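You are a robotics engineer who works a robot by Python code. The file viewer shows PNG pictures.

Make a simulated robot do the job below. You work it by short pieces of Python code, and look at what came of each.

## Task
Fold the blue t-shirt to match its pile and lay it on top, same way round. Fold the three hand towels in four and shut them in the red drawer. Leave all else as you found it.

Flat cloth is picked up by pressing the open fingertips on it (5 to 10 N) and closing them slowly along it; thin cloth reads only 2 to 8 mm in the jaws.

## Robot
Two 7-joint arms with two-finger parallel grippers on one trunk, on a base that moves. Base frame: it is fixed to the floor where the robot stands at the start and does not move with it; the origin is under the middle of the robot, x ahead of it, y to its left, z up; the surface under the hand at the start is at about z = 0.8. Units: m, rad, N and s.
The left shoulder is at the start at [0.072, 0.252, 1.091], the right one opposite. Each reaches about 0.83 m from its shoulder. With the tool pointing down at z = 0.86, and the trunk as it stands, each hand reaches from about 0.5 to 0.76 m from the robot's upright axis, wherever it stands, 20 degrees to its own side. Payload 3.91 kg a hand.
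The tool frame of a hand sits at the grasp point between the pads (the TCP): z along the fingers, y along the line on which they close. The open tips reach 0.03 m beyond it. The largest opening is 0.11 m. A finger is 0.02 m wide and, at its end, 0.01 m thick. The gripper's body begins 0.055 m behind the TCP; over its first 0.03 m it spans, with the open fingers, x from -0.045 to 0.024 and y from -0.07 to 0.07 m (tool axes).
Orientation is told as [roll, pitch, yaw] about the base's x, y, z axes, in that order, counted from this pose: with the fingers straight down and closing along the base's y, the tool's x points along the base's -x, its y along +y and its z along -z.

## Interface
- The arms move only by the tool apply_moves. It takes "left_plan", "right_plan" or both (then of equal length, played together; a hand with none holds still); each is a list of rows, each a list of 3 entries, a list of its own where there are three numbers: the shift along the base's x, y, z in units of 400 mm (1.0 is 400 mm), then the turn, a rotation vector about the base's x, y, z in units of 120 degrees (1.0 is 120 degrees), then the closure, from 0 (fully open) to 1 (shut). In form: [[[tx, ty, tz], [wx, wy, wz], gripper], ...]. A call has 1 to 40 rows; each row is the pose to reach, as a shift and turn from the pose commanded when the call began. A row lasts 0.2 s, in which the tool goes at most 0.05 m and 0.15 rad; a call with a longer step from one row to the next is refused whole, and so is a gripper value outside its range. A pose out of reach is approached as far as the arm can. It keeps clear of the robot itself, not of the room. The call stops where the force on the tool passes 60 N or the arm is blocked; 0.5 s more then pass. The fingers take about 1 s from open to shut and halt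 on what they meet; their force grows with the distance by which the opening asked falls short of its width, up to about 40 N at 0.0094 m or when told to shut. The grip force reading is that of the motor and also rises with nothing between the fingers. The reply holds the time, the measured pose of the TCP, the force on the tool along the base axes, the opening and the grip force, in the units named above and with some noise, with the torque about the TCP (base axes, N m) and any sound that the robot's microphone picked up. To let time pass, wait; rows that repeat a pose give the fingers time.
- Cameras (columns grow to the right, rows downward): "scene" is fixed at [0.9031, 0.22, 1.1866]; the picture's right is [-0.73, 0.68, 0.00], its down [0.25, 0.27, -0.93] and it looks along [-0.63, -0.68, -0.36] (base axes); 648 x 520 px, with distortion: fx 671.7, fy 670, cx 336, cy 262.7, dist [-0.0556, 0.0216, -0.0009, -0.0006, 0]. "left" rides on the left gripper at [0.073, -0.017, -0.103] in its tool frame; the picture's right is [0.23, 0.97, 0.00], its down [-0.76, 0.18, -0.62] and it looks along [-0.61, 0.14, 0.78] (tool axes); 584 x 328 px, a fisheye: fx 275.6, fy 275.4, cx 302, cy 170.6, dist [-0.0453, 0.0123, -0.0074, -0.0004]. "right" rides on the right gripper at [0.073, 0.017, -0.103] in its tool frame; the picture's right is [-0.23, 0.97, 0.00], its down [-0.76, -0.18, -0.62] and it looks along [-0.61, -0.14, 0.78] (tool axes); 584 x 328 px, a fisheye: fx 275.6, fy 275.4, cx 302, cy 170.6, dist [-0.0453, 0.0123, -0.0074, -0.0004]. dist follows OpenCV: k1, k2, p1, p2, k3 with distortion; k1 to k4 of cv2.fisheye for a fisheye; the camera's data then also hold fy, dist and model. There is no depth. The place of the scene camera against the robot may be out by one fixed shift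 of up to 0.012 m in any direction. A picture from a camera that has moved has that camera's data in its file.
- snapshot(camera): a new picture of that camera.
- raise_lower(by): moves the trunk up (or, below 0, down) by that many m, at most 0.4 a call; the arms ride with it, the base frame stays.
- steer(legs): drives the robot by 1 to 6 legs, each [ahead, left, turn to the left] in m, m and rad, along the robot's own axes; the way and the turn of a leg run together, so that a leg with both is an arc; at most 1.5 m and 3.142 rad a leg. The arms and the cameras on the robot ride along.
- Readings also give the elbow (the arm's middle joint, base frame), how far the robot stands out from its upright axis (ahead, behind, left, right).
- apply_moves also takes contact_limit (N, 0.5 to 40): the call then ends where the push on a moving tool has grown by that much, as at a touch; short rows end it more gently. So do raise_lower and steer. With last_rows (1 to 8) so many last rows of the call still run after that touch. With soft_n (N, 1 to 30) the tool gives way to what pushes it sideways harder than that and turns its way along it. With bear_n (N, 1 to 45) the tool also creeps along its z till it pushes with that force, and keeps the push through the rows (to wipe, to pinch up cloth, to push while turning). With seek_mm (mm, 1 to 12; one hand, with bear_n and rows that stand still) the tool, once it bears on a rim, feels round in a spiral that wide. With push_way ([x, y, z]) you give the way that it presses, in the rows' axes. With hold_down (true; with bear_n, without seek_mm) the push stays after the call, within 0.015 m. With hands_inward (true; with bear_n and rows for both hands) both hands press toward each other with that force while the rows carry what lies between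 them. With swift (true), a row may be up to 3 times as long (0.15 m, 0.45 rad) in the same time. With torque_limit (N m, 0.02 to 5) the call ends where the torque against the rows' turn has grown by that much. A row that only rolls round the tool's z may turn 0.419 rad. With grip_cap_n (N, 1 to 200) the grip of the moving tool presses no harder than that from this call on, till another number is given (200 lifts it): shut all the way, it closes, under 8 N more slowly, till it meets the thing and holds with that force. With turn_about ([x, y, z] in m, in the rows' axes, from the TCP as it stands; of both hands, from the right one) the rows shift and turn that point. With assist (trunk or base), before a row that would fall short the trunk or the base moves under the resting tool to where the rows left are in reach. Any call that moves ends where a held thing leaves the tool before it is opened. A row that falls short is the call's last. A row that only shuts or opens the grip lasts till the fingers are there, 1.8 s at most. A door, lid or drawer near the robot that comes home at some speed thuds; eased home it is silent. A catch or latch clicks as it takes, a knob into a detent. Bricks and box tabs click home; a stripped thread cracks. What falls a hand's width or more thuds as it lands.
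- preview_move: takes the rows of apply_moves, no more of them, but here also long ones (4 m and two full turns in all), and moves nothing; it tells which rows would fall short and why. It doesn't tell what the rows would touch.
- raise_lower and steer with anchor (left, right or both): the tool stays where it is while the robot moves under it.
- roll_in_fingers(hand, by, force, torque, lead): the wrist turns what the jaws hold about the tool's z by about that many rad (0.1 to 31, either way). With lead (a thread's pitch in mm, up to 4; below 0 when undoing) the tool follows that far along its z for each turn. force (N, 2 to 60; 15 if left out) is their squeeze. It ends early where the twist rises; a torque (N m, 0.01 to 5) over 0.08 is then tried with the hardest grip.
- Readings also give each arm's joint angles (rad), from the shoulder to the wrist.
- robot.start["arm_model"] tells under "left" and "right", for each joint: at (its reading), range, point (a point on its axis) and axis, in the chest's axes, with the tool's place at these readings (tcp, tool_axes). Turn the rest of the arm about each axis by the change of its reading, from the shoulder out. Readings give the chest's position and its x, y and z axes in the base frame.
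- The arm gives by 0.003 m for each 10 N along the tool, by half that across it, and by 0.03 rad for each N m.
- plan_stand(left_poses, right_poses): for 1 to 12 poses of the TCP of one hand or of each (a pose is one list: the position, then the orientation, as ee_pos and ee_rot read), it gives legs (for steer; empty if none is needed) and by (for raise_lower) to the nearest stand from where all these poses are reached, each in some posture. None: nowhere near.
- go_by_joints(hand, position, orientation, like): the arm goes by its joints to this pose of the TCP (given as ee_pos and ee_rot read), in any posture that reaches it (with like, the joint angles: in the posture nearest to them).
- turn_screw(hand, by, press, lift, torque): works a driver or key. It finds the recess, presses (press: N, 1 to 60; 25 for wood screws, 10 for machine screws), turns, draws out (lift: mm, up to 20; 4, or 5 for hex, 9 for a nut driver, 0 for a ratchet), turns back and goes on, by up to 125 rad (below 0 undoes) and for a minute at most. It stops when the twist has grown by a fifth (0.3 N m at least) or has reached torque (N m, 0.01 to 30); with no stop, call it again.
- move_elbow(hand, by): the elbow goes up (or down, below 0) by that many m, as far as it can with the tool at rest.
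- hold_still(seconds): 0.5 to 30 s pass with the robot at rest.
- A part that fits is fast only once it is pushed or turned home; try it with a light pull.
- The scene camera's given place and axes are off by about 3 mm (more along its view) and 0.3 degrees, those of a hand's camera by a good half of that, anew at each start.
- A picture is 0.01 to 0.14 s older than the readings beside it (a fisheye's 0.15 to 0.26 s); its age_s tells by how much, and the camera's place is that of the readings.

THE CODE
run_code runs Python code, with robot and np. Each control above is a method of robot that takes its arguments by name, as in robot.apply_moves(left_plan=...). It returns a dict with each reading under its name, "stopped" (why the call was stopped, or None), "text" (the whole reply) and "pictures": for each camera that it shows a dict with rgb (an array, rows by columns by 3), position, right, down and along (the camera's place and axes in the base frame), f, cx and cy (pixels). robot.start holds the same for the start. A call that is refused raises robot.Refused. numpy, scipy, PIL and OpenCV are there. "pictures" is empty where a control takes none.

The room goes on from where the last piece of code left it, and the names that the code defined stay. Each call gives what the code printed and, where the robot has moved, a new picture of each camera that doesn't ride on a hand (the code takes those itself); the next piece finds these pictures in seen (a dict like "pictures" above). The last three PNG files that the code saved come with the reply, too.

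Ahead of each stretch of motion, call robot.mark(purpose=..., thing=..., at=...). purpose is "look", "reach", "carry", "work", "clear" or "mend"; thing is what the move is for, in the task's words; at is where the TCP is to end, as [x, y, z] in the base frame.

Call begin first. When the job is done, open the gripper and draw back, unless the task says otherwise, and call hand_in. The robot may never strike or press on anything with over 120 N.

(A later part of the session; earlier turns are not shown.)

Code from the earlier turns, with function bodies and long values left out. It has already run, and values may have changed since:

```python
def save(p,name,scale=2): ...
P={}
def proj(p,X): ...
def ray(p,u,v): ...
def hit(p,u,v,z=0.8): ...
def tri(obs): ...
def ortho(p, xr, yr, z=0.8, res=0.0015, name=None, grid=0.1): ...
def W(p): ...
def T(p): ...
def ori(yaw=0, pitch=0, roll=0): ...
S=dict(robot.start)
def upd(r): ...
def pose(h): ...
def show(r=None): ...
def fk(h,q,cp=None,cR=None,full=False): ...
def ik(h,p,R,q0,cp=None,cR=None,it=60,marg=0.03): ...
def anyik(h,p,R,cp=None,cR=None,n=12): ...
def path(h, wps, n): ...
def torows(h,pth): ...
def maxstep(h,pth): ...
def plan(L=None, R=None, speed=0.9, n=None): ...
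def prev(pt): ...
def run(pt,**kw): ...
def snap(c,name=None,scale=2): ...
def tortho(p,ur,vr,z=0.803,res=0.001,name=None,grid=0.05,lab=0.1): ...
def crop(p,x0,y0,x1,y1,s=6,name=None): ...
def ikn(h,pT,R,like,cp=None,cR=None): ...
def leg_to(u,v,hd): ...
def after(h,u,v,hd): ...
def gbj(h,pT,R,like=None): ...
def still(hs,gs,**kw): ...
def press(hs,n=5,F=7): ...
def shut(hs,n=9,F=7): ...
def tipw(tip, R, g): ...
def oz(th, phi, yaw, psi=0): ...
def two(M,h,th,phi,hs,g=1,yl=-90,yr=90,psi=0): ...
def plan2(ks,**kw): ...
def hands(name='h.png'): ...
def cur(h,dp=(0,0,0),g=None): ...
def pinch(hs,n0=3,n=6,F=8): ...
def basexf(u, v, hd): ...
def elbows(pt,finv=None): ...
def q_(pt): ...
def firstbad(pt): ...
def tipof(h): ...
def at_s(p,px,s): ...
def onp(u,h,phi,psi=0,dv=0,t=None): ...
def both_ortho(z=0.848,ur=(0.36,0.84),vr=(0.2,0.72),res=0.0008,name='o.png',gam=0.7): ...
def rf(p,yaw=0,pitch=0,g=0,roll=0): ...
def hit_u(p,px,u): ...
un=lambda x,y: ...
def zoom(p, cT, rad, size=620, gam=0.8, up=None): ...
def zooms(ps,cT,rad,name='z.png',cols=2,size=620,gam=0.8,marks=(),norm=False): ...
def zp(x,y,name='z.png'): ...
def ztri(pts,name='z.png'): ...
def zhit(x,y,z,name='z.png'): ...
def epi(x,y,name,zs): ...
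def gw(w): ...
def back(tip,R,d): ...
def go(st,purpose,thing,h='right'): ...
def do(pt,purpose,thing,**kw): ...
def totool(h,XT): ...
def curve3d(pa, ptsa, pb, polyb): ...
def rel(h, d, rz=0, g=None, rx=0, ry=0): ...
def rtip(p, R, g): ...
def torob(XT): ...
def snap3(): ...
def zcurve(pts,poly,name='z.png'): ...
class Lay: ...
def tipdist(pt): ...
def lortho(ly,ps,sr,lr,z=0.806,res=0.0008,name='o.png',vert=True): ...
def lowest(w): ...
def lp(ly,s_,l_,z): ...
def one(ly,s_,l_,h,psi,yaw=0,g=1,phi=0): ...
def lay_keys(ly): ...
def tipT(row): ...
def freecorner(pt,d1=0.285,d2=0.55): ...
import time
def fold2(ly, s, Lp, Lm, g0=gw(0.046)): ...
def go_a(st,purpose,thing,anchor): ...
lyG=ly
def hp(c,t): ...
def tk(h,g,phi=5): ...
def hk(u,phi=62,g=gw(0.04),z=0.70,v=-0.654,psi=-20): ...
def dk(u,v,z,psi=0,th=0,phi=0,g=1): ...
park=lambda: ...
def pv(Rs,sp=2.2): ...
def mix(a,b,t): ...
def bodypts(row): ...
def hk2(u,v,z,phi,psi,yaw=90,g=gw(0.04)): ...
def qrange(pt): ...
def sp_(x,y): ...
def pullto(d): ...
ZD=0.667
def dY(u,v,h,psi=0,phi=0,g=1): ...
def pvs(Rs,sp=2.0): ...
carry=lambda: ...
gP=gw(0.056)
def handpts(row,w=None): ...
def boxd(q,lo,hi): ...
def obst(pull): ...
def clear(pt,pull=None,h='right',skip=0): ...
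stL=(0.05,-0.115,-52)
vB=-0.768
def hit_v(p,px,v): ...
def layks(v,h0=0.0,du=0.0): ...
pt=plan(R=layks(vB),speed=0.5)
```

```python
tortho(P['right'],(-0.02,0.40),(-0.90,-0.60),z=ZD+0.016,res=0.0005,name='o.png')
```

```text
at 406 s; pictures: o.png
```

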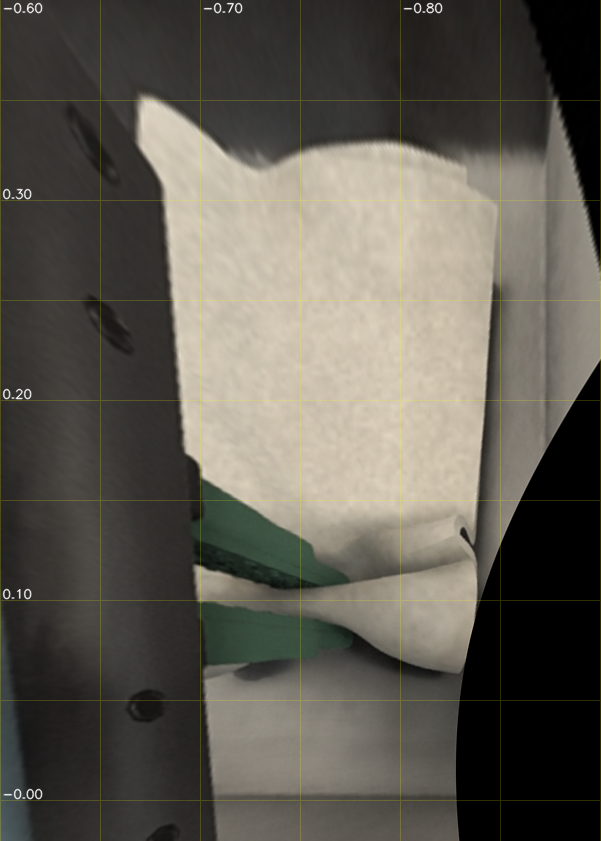

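```python
pt=plan(R=[dY(0.076,vB,0.033,-4)],n=[2])
print(firstbad(pt),clear(pt))
do(pt,'carry','beige hand towel: lay it in the red drawer')
robot.mark(purpose='clear',thing='beige hand towel',at=list(S['right_ee_pos']))
still(('right',),{'right':[gw(0.035),gw(0.05),gw(0.05)]})
g=gw(0.05)
pt=plan(R=[dY(0.068,vB,0.075,-3,g=g),dY(0.12,vB+0.02,0.17,0,g=gP)],speed=0.7)
print(firstbad(pt),clear(pt))
do(pt,'clear','beige hand towel')
time.sleep(0.8)
snap3(); hands()
tortho(P['right'],(-0.02,0.40),(-0.90,-0.55),z=ZD+0.016,res=0.0005,name='o.png')
```

```text
ok {'front': (0.008, 1), 'bar': (0.081, 1), 'wallL': (0.267, 0), 'wallR': (0.047, 0), 'table': (0.185, 0)}
   right joints allow a turn about the tool's z of : [4.887, -1.047]
left T [ 0.6199 -0.1692  1.0295] rpy [ -0.2 -10.2 -52.3] F [-0.3  1.  -0.1] w 0.0304 gf 0.1 q [ 2.69  1.5  -1.76  2.17  1.72 -1.74  0.68]
right T [ 0.073  -0.7672  0.7286] rpy [-3.6 -0.5 89.7] F [ 0.4 -0.2 -1. ] w 0.012 gf 30.4 q [ 1.71  1.   -1.53  1.51  1.4  -1.22 -1.96]
base T [ 0.047 -0.114] hd -52.3 chest [ 0.084 -0.155  1.102] t 407.5
   left_mean force : [-0.02, 1.06, -0.12]
   right_mean force : [0.1, -0.34, -0.98]
   right joints allow a turn about the tool's z of : [4.887, -1.047]
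left T [ 0.6199 -0.1692  1.0295] rpy [ -0.2 -10.2 -52.3] F [-0.4  0.9  0. ] w 0.0304 gf 0.0 q [ 2.69  1.5  -1.76  2.17  1.72 -1.74  0.68]
right T [ 0.0732 -0.7674  0.7286] rpy [-3.7 -0.5 89.7] F [ 0.1 -0.2 -0.9] w 0.0499 gf 0.1 q [ 1.71  1.   -1.53  1.51  1.4  -1.22 -1.96]
base T [ 0.047 -0.114] hd -52.3 chest [ 0.084 -0.155  1.102] t 408.7
ok {'front': (0.036, 0), 'bar': (0.085, 0), 'wallL': (0.271, 0), 'wallR': (0.081, 0), 'table': (0.179, 4)}
   right joints allow a turn about the tool's z of : [4.712, -1.047]
left T [ 0.6196 -0.1693  1.0296] rpy [ -0.1 -10.2 -52.3] F [-0.4  0.8  0. ] w 0.0304 gf 0.1 q [ 2.69  1.5  -1.76  2.17  1.72 -1.74  0.68]
right T [ 0.1199 -0.7483  0.8674] rpy [ 0.2  0.3 90.2] F [ 0.1  0.  -0.8] w 0.0559 gf 0.1 q [ 1.96  0.94 -1.46  1.63  1.48 -1.57 -1.8 ]
base T [ 0.047 -0.114] hd -52.3 chest [ 0.084 -0.155  1.101] t 410.3
at 410 s; pictures: scene, h.png, o.png
```

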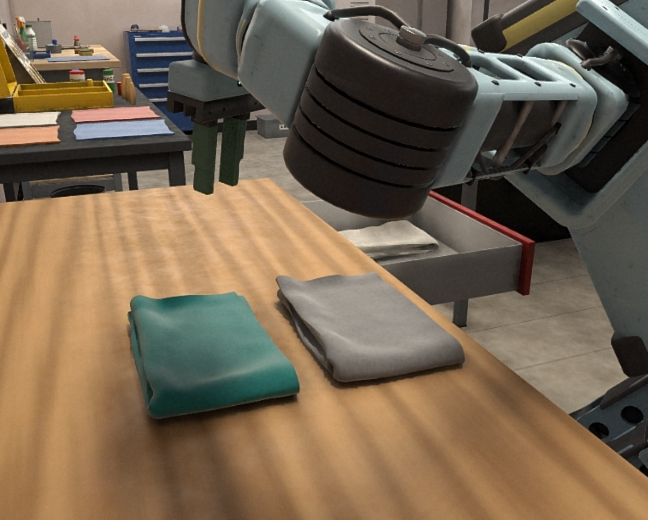

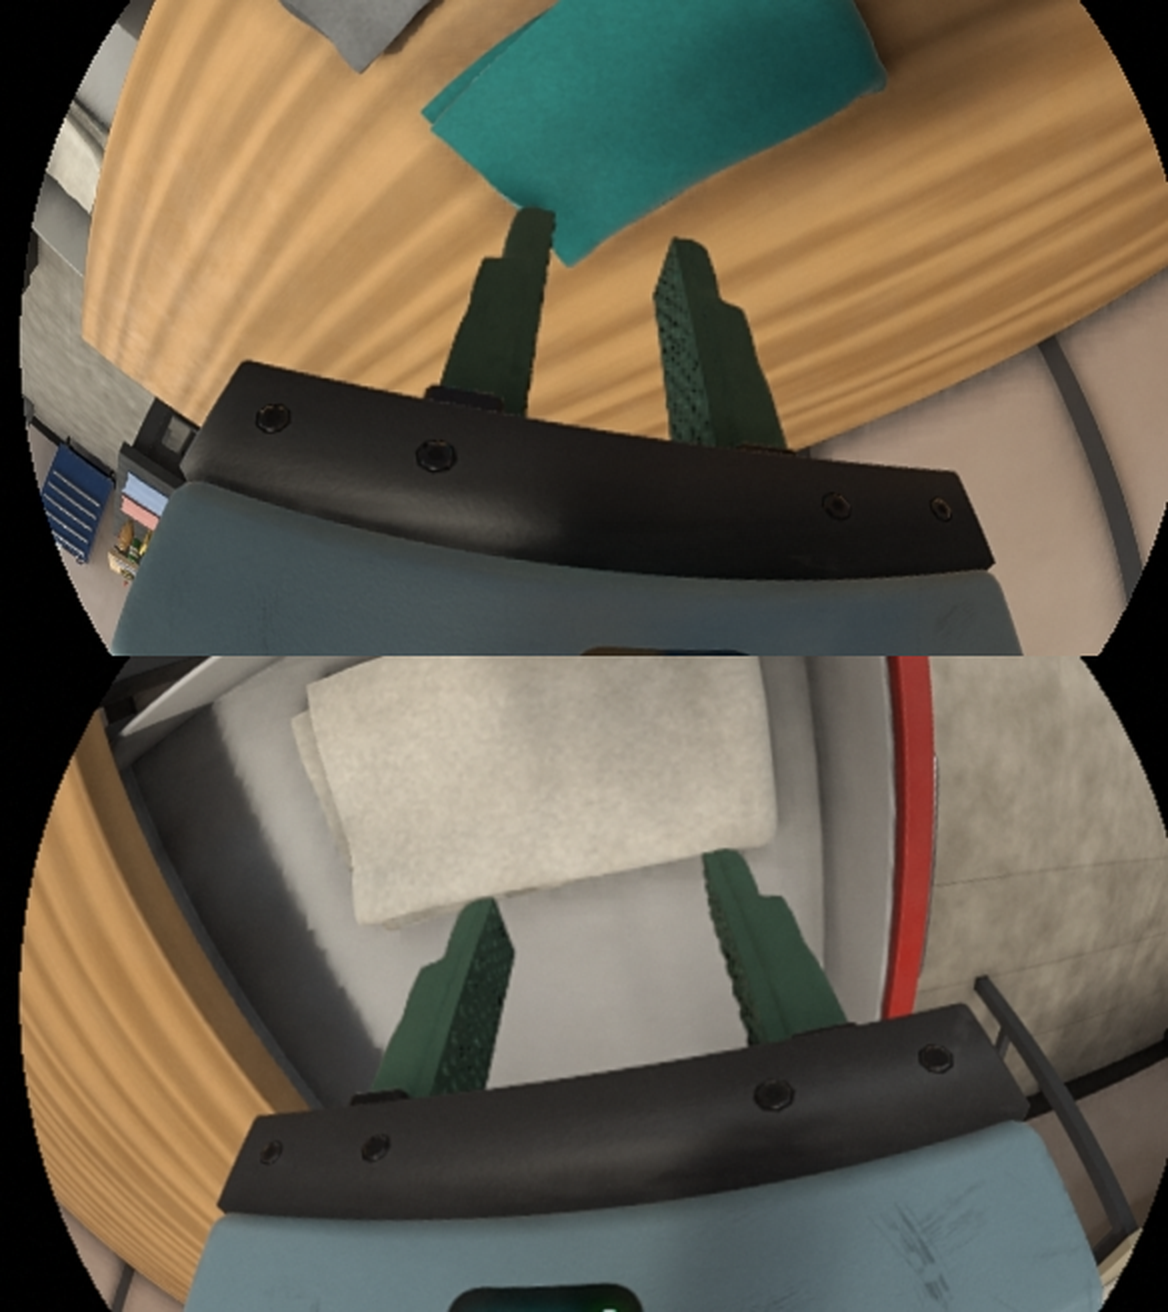

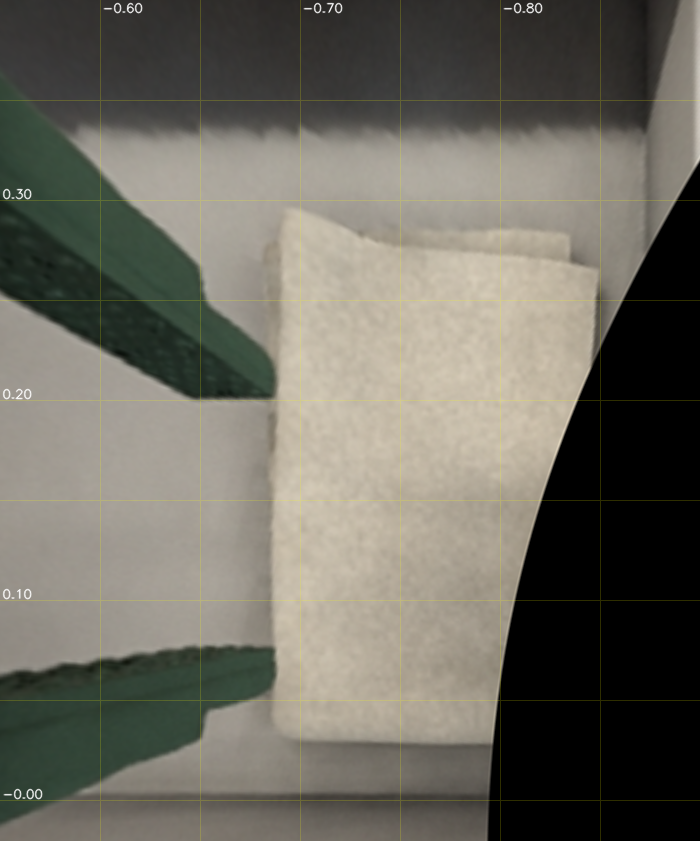

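```python
pt=plan(R=[rtip([0.48,-0.16,0.94],oz(0,3,0,-6),gP)],speed=1.0)
print(firstbad(pt),len(pt['right']),clear(pt))
assert min(x[0] for x in clear(pt).values())>0.04
do(pt,'reach','grey hand towel: from the drawer toward it')
go((0.015,-0.075,2),'reach','grey hand towel: face it')
pt=plan(R=[one(lyG,0.03,0.007-0.016,0.055,-12,0,gP)],speed=0.9)
print(firstbad(pt))
do(pt,'reach','grey hand towel: middle of its closed end')
time.sleep(0.4)
snap3(); hands()
lortho(lyG,[P['right'],P['left']],(-0.08,0.18),(-0.15,0.1),z=0.816,res=0.0005,name='o.png')
```

```text
ok 17 {'front': (0.115, 0), 'bar': (0.187, 0), 'wallL': (0.2, 14), 'wallR': (0.15, 0), 'table': (0.157, 15)}
   right joints allow a turn about the tool's z of : [1.745, -4.189]
left T [ 0.6199 -0.1692  1.0299] rpy [ -0.2 -10.3 -52.3] F [-0.5  0.8  0. ] w 0.0304 gf 0.1 q [ 2.69  1.5  -1.76  2.17  1.72 -1.74  0.68]
right T [ 0.2161 -0.5886  0.9704] rpy [ -5.9  -3.4 -52.4] F [ 0.3 -0.2 -1. ] w 0.0559 gf 0.2 q [ 2.18  0.64 -1.47  1.92  1.6  -1.77  1.28]
base T [ 0.048 -0.114] hd -52.3 chest [ 0.084 -0.154  1.103] t 414.2
left T [0.4048 0.3497 1.0296] rpy [ -0.2 -10.2   1.1] F [-1.   0.1 -0.2] w 0.0304 gf 0.1 q [ 2.69  1.5  -1.76  2.17  1.72 -1.73  0.68]
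right T [ 0.5012 -0.2244  0.9692] rpy [-5.8 -3.4  1.2] F [ 0.3  0.1 -0.8] w 0.0559 gf 0.0 q [ 2.18  0.64 -1.47  1.92  1.6  -1.77  1.28]
base T [ 0.019 -0.073] hd 1.0 chest [ 0.074 -0.072  1.103] t 417.1
ok
   right joints allow a turn about the tool's z of : [1.396, -4.538]
left T [0.4045 0.3497 1.0297] rpy [ -0.1 -10.2   1.1] F [-1.1  0.2 -0.2] w 0.0304 gf 0.0 q [ 2.69  1.5  -1.76  2.17  1.72 -1.74  0.68]
right T [ 0.4592 -0.0477  0.8884] rpy [-12.1   0.   -0. ] F [ 0.4 -0.2 -0.5] w 0.0559 gf 0.1 q [ 2.07  0.08 -1.58  1.64  1.54 -1.77  1.57]
base T [ 0.018 -0.073] hd 1.0 chest [ 0.074 -0.072  1.101] t 418.7
at 419 s; pictures: scene, h.png, o.png
```

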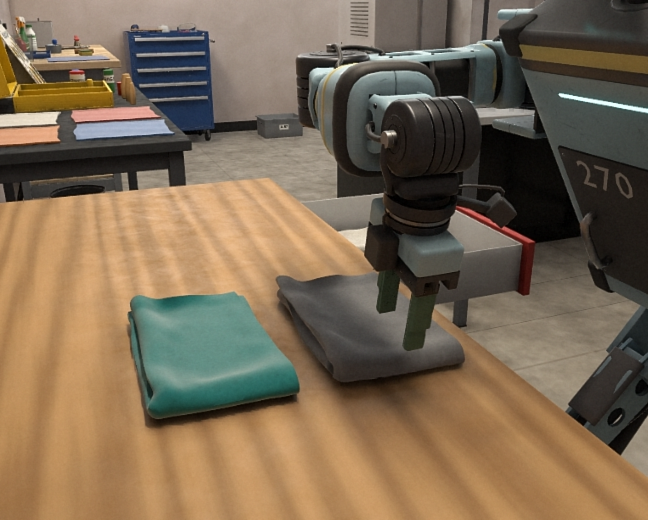

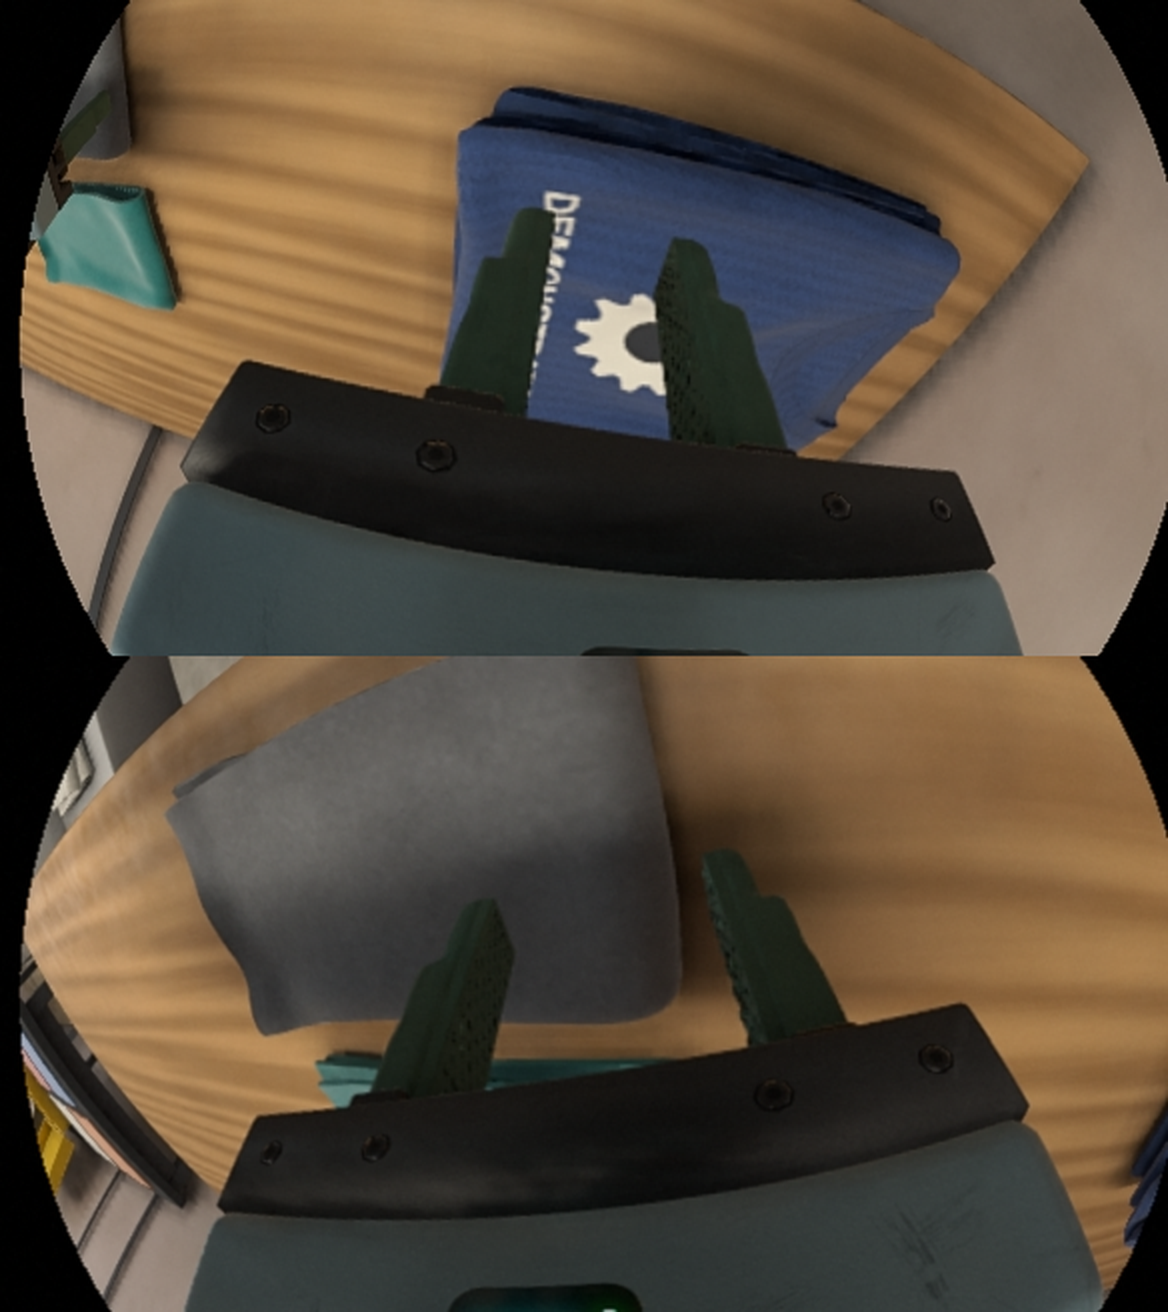

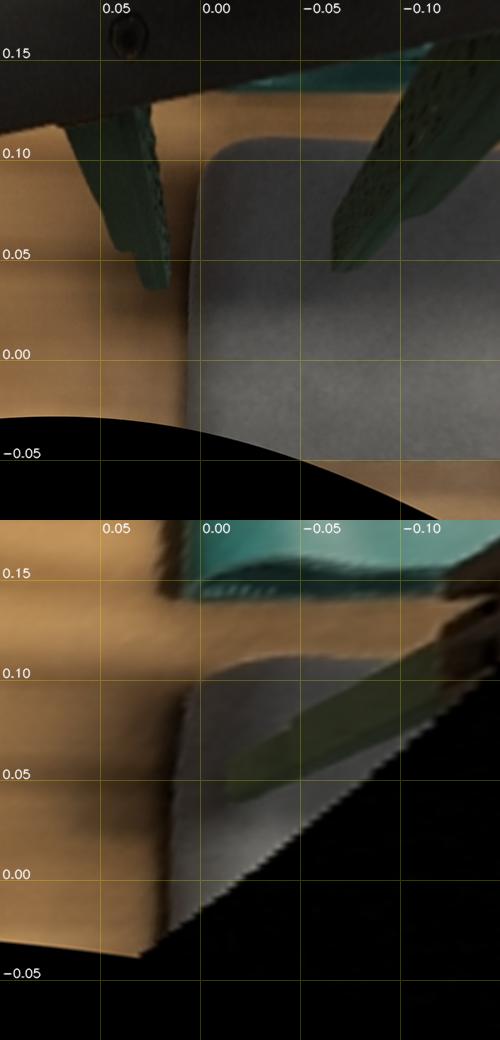

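```python
def pickup(l_,s_,e,name,s_end=None):
    pt=plan(R=[one(l_,s_,e-0.021,0.010,-12,0,gP)],speed=0.45)
    do(pt,'reach',name+': middle of its closed end')
    robot.mark(purpose='reach',thing=name+': pinch the fold',at=list(S['right_ee_pos']))
    pinch(('right',),n0=3,n=6,F=7)
    w=S['right_grip_width']; print('w',w)
    snap('right','r.png',2)
    if w<0.0105: return False
    se=s_ if s_end is None else s_end
    ks=[one(l_,s_,e-0.03,0.05,-11),one(l_,s_,e-0.075,0.14,-8),one(l_,(s_+se)/2,e-0.16,0.24,-6,phi=8),one(l_,se,e-0.20,0.30,-6,phi=15)]
    pt=plan(R=ks,speed=0.6)
    fb=firstbad(pt); print(fb)
    if fb!='ok': return False
    do(pt,'carry',name+': lift it for the drawer')
    time.sleep(0.8); snap3()
    zooms([P['scene']],tipof('right')-[0,0,0.12],0.17,'z.png',cols=1,size=700,gam=0.7)
    return True
print(pickup(lyG,0.028,0.005,'grey hand towel',0.04))
```

```text
right joints allow a turn about the tool's z of : [1.396, -4.538]
left T [0.4046 0.3502 1.0293] rpy [ -0.2 -10.2   1.1] F [-0.9  0.1 -0.1] w 0.0304 gf 0.0 q [ 2.69  1.5  -1.76  2.17  1.72 -1.73  0.68]
right T [ 0.4582 -0.0543  0.8433] rpy [-12.   0.  -0.] F [0.3 0.3 0. ] w 0.0559 gf 0.1 q [ 2.    0.1  -1.65  1.64  1.47 -1.7   1.57]
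base T [ 0.018 -0.073] hd 1.0 chest [ 0.074 -0.072  1.103] t 419.7
   left_mean force : [-0.86, 0.48, -0.15]
   right_mean force : [-0.42, -1.52, 7.16]
   right joints allow a turn about the tool's z of : [1.396, -4.538]
left T [0.404  0.3497 1.0295] rpy [ -0.2 -10.3   1.1] F [-1.   0.1 -0.1] w 0.0304 gf 0.1 q [ 2.69  1.5  -1.76  2.17  1.72 -1.73  0.68]
right T [ 0.4586 -0.0563  0.8427] rpy [-12.2  -0.3  -0. ] F [ 0.7 -3.3  9.4] w 0.0122 gf 37.9 q [ 2.    0.1  -1.65  1.65  1.46 -1.7   1.57]
base T [ 0.018 -0.073] hd 1.0 chest [ 0.073 -0.072  1.103] t 423.0
w 0.0122
ok
   right joints allow a turn about the tool's z of : [1.745, -4.363]
left T [0.4044 0.3499 1.0294] rpy [ -0.2 -10.2   1.1] F [-1.1  0.2 -0.2] w 0.0304 gf 0.1 q [ 2.69  1.5  -1.76  2.17  1.72 -1.74  0.68]
right T [ 0.4621 -0.2364  1.1289] rpy [ -5.7 -14.6   0.4] F [ 0.3  0.2 -1.7] w 0.0113 gf 33.4 q [ 2.59  0.68 -1.44  1.98  1.83 -1.85  1.35]
base T [ 0.018 -0.073] hd 1.0 chest [ 0.074 -0.072  1.102] t 425.8
True
at 427 s; pictures: scene, r.png, z.png
```

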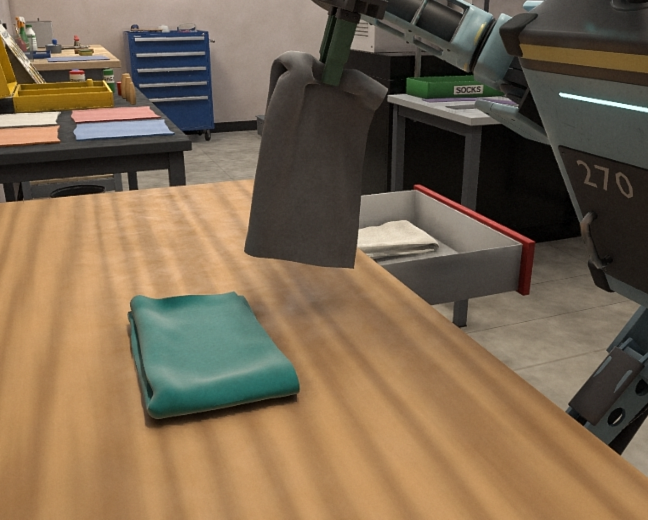

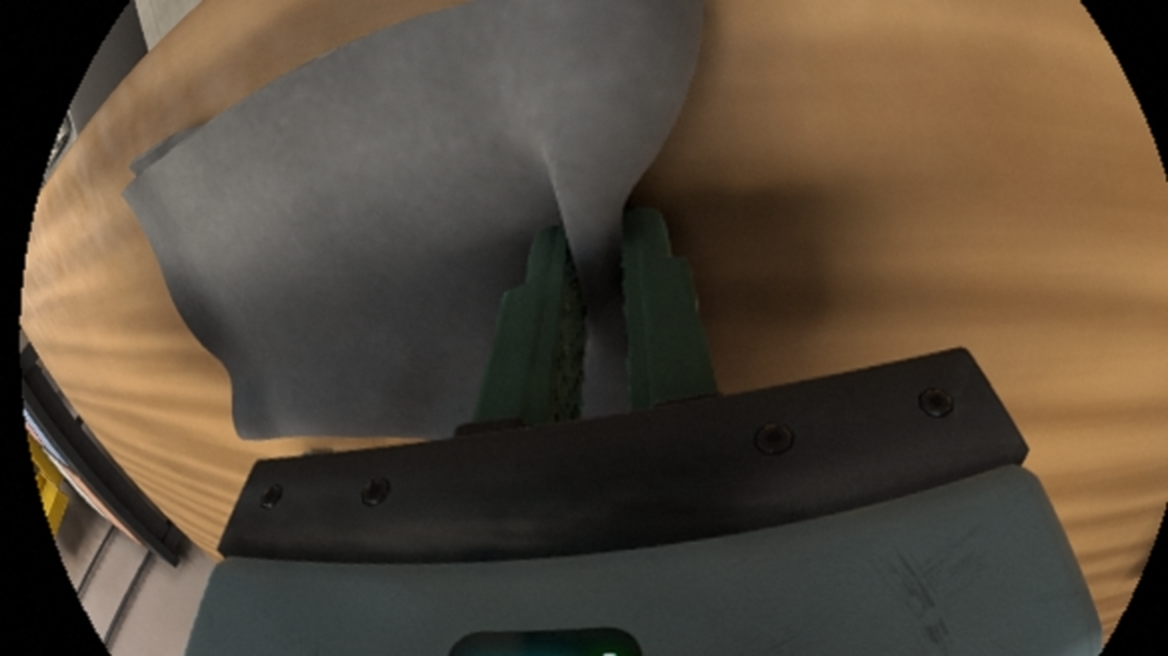

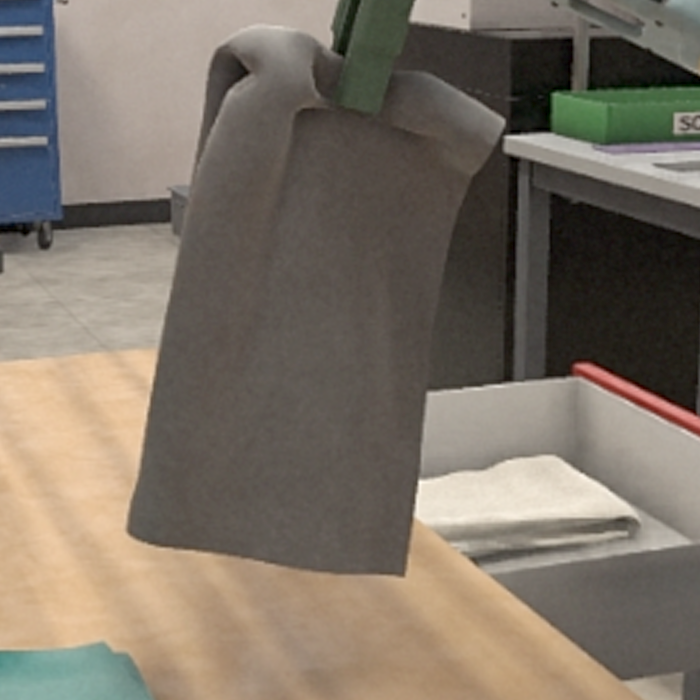

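```python
go(stL,'carry','grey hand towel: to the red drawer')
vG=-0.568
ks=[dY(0.25,vG,0.35,3),dY(0.27,vG,0.275,-4)]
pt=plan(R=ks,speed=0.8)
print(firstbad(pt),len(pt['right']),np.round([tipT(r) for r in pt['right'][::4]],3))
do(pt,'carry','grey hand towel: into the red drawer')
time.sleep(0.8)
snap3(); hands()
zooms([P['scene'],P['left']],(0.27,-0.56,0.78),0.14,'z.png',cols=2,size=620,gam=0.7)
```

```text
left T [ 0.6203 -0.1735  1.0291] rpy [ -0.2 -10.2 -52.3] F [-0.6  0.8 -0.1] w 0.0304 gf 0.0 q [ 2.69  1.5  -1.76  2.17  1.72 -1.74  0.68]
right T [ 0.184  -0.5693  1.1281] rpy [ -5.7 -14.5 -53.1] F [ 0.  -0.4 -1.4] w 0.0108 gf 32.4 q [ 2.59  0.68 -1.44  1.98  1.83 -1.85  1.35]
base T [ 0.05  -0.113] hd -51.9 chest [ 0.085 -0.159  1.102] t 429.9
ok 23 [[ 0.187 -0.577  1.099]
 [ 0.192 -0.575  1.095]
 [ 0.202 -0.572  1.087]
 [ 0.215 -0.57   1.072]
 [ 0.231 -0.569  1.049]
 [ 0.25  -0.568  1.018]]
   right joints allow a turn about the tool's z of : [4.189, -1.745]
left T [ 0.6202 -0.1732  1.0292] rpy [ -0.2 -10.2 -52.3] F [-0.5  0.9  0. ] w 0.0304 gf 0.0 q [ 2.69  1.5  -1.76  2.17  1.72 -1.74  0.68]
right T [ 0.2675 -0.5668  0.9716] rpy [-3.9  0.1 90.3] F [ 0.3 -0.2 -1.4] w 0.011 gf 32.7 q [ 2.25  0.55 -1.54  1.83  1.69 -1.58 -1.2 ]
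base T [ 0.05  -0.113] hd -52.0 chest [ 0.085 -0.159  1.102] t 435.2
at 436 s; pictures: scene, h.png, z.png
```

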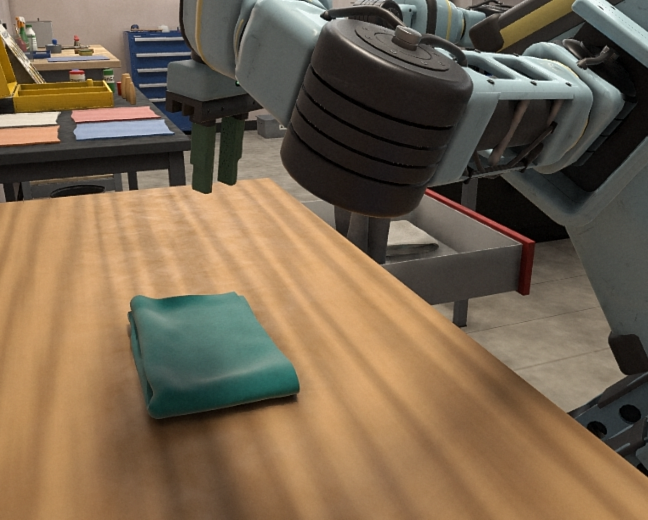

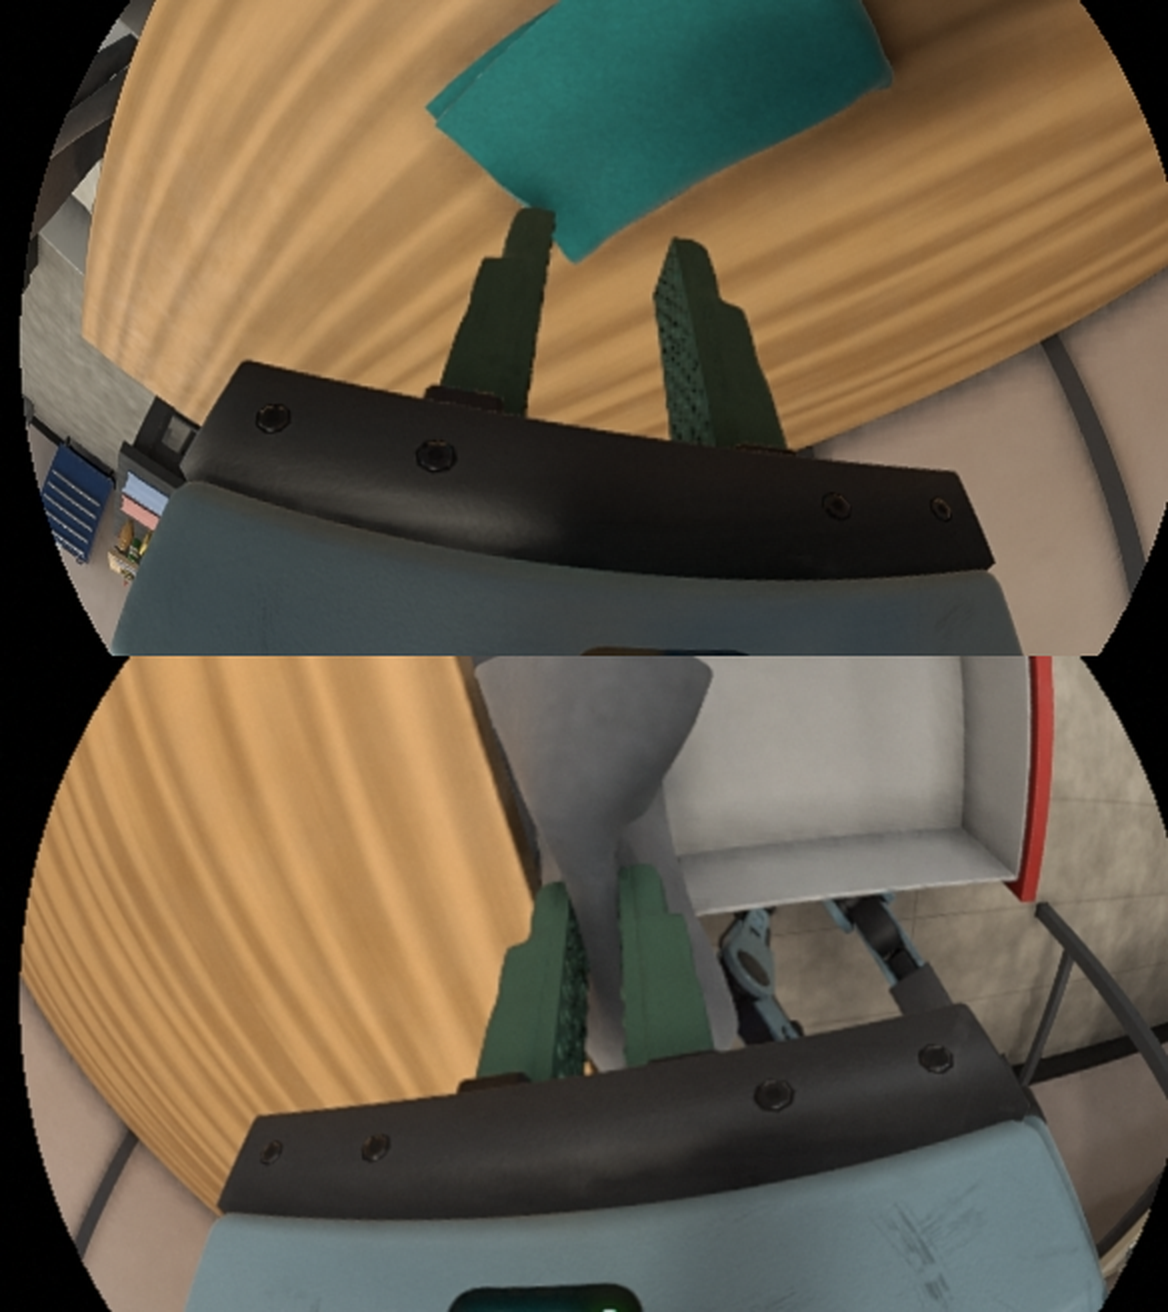

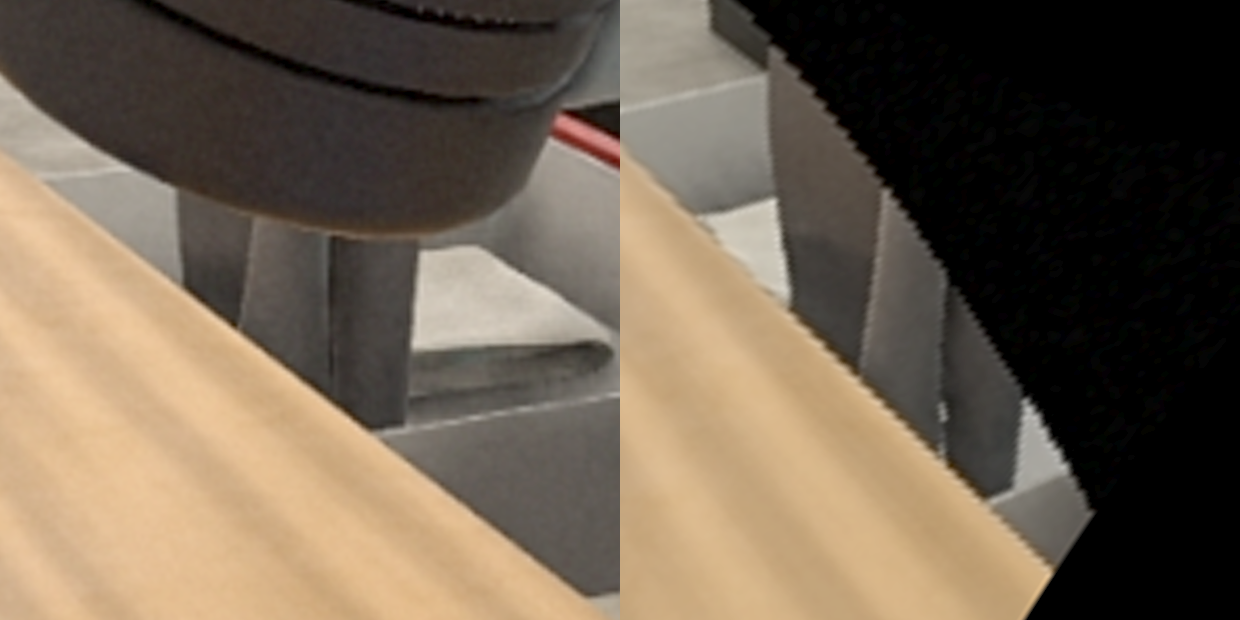

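```python
def layks(v,h0=0.0,du=0.0):
    return [dY(0.282+du,v,h0+0.242,-8),dY(0.258+du,v,h0+0.215,-13),dY(0.218+du,v,h0+0.19,-16),dY(0.166+du,v,h0+0.145,-16),dY(0.112+du,v,h0+0.08,-10),dY(0.083+du,v,h0+0.033,-3)]
pt=plan(R=layks(vG),speed=0.5)
print(firstbad(pt),len(pt['right']),clear(pt))
if min(x[0] for x in clear(pt).values())>0.011:
    do(pt,'carry','grey hand towel: lay it in the red drawer')
    time.sleep(0.5)
    snap3(); hands()
    tortho(P['right'],(-0.02,0.40),(-0.72,-0.42),z=ZD+0.016,res=0.0005,name='o.png')
```

```text
ok 14 {'front': (0.015, 13), 'bar': (0.088, 13), 'wallL': (0.07, 13), 'wallR': (0.219, 13), 'table': (0.105, 2)}
   right joints allow a turn about the tool's z of : [4.363, -1.92]
left T [ 0.6203 -0.1735  1.0291] rpy [ -0.2 -10.2 -52.3] F [-0.5  0.8 -0.1] w 0.0304 gf 0.1 q [ 2.69  1.5  -1.76  2.17  1.72 -1.74  0.68]
right T [ 0.0812 -0.5693  0.73  ] rpy [-3.1  0.1 89.9] F [ 0.4 -0.2 -0.7] w 0.0108 gf 32.2 q [ 1.81  1.04 -1.84  2.2   1.11 -1.2  -1.23]
base T [ 0.05  -0.113] hd -52.0 chest [ 0.085 -0.159  1.101] t 439.9
at 440 s; pictures: scene, h.png, o.png
```

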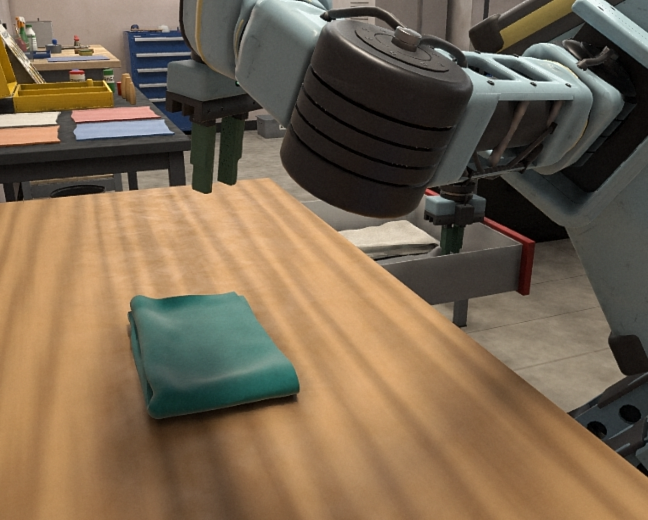

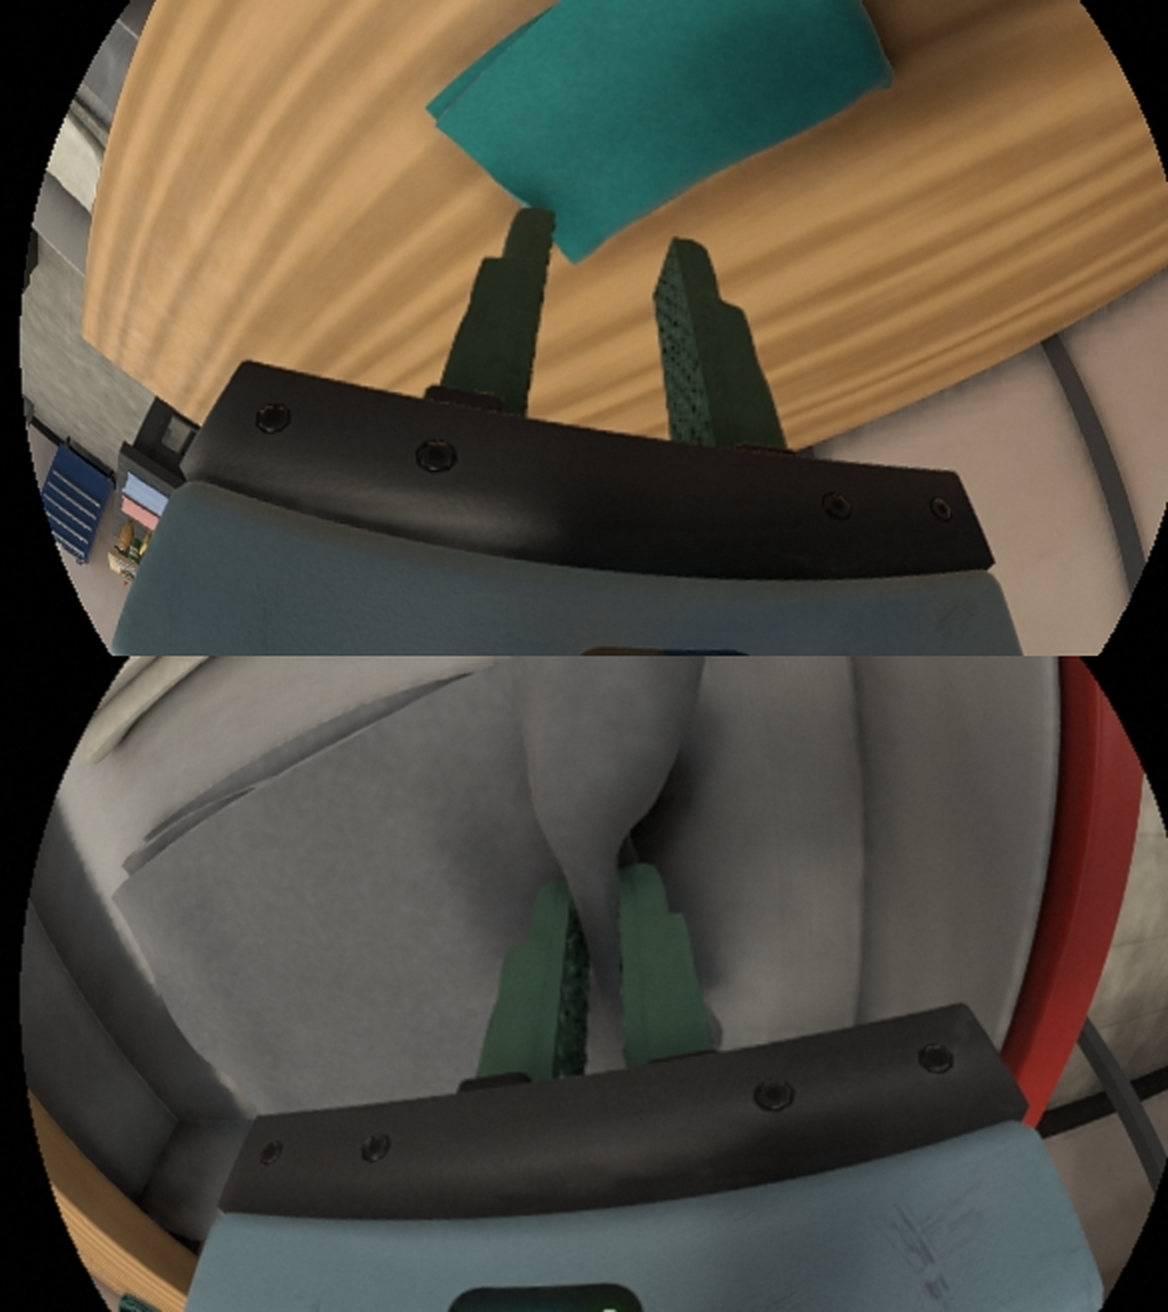

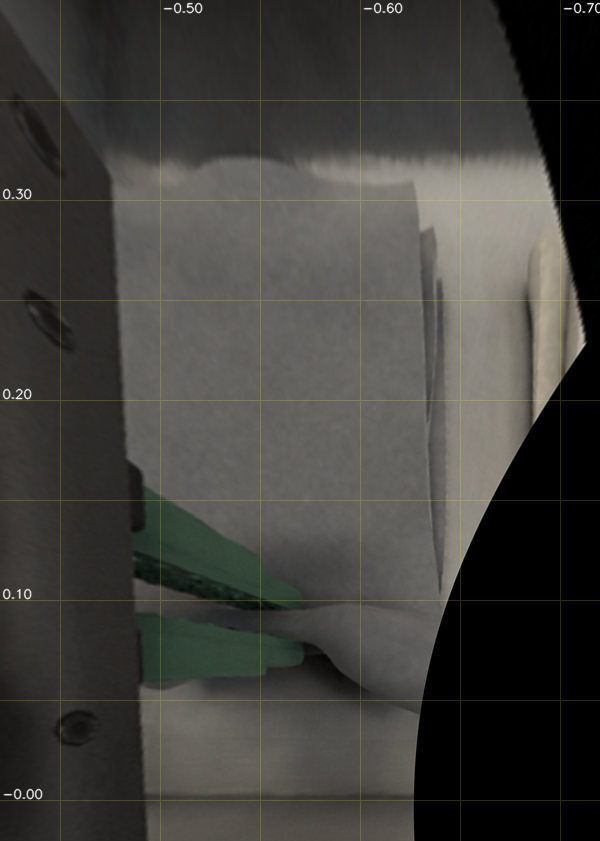

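```python
robot.mark(purpose='clear',thing='grey hand towel',at=list(S['right_ee_pos']))
still(('right',),{'right':[gw(0.035),gw(0.05),gw(0.05)]})
g=gw(0.05)
pt=plan(R=[dY(0.074,vG,0.075,-3,g=g),dY(0.15,vG-0.01,0.20,0,g=gP)],speed=0.7)
print(firstbad(pt),clear(pt))
do(pt,'clear','grey hand towel')
time.sleep(0.8)
snap3(); hands()
tortho(P['right'],(-0.02,0.40),(-0.75,-0.42),z=ZD+0.016,res=0.0005,name='o.png')
```

```text
left_mean force : [-0.2, 0.9, -0.15]
   right_mean force : [0.04, -0.26, -0.83]
   right joints allow a turn about the tool's z of : [4.363, -1.92]
left T [ 0.6203 -0.1734  1.0291] rpy [ -0.2 -10.2 -52.3] F [-0.4  0.8 -0.2] w 0.0304 gf 0.1 q [ 2.69  1.5  -1.76  2.17  1.72 -1.74  0.68]
right T [ 0.0815 -0.5686  0.7302] rpy [-3.1  0.1 89.9] F [ 0.1 -0.3 -0.9] w 0.0497 gf 0.1 q [ 1.81  1.04 -1.84  2.2   1.11 -1.2  -1.23]
base T [ 0.05  -0.113] hd -52.0 chest [ 0.085 -0.159  1.101] t 441.2
ok {'front': (0.041, 0), 'bar': (0.091, 0), 'wallL': (0.084, 0), 'wallR': (0.228, 0), 'table': (0.159, 5)}
   right joints allow a turn about the tool's z of : [4.189, -1.745]
left T [ 0.6204 -0.1736  1.0291] rpy [ -0.2 -10.2 -52.3] F [-0.4  0.8 -0.1] w 0.0304 gf 0.1 q [ 2.69  1.5  -1.76  2.17  1.72 -1.74  0.68]
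right T [ 0.1499 -0.5778  0.8969] rpy [ 0.1 -0.3 89.9] F [-0.  -0.5 -0.9] w 0.0557 gf 0.0 q [ 2.13  0.88 -1.62  2.15  1.58 -1.54 -1.21]
base T [ 0.05  -0.113] hd -52.0 chest [ 0.085 -0.159  1.101] t 442.9
at 443 s; pictures: scene, h.png, o.png
```

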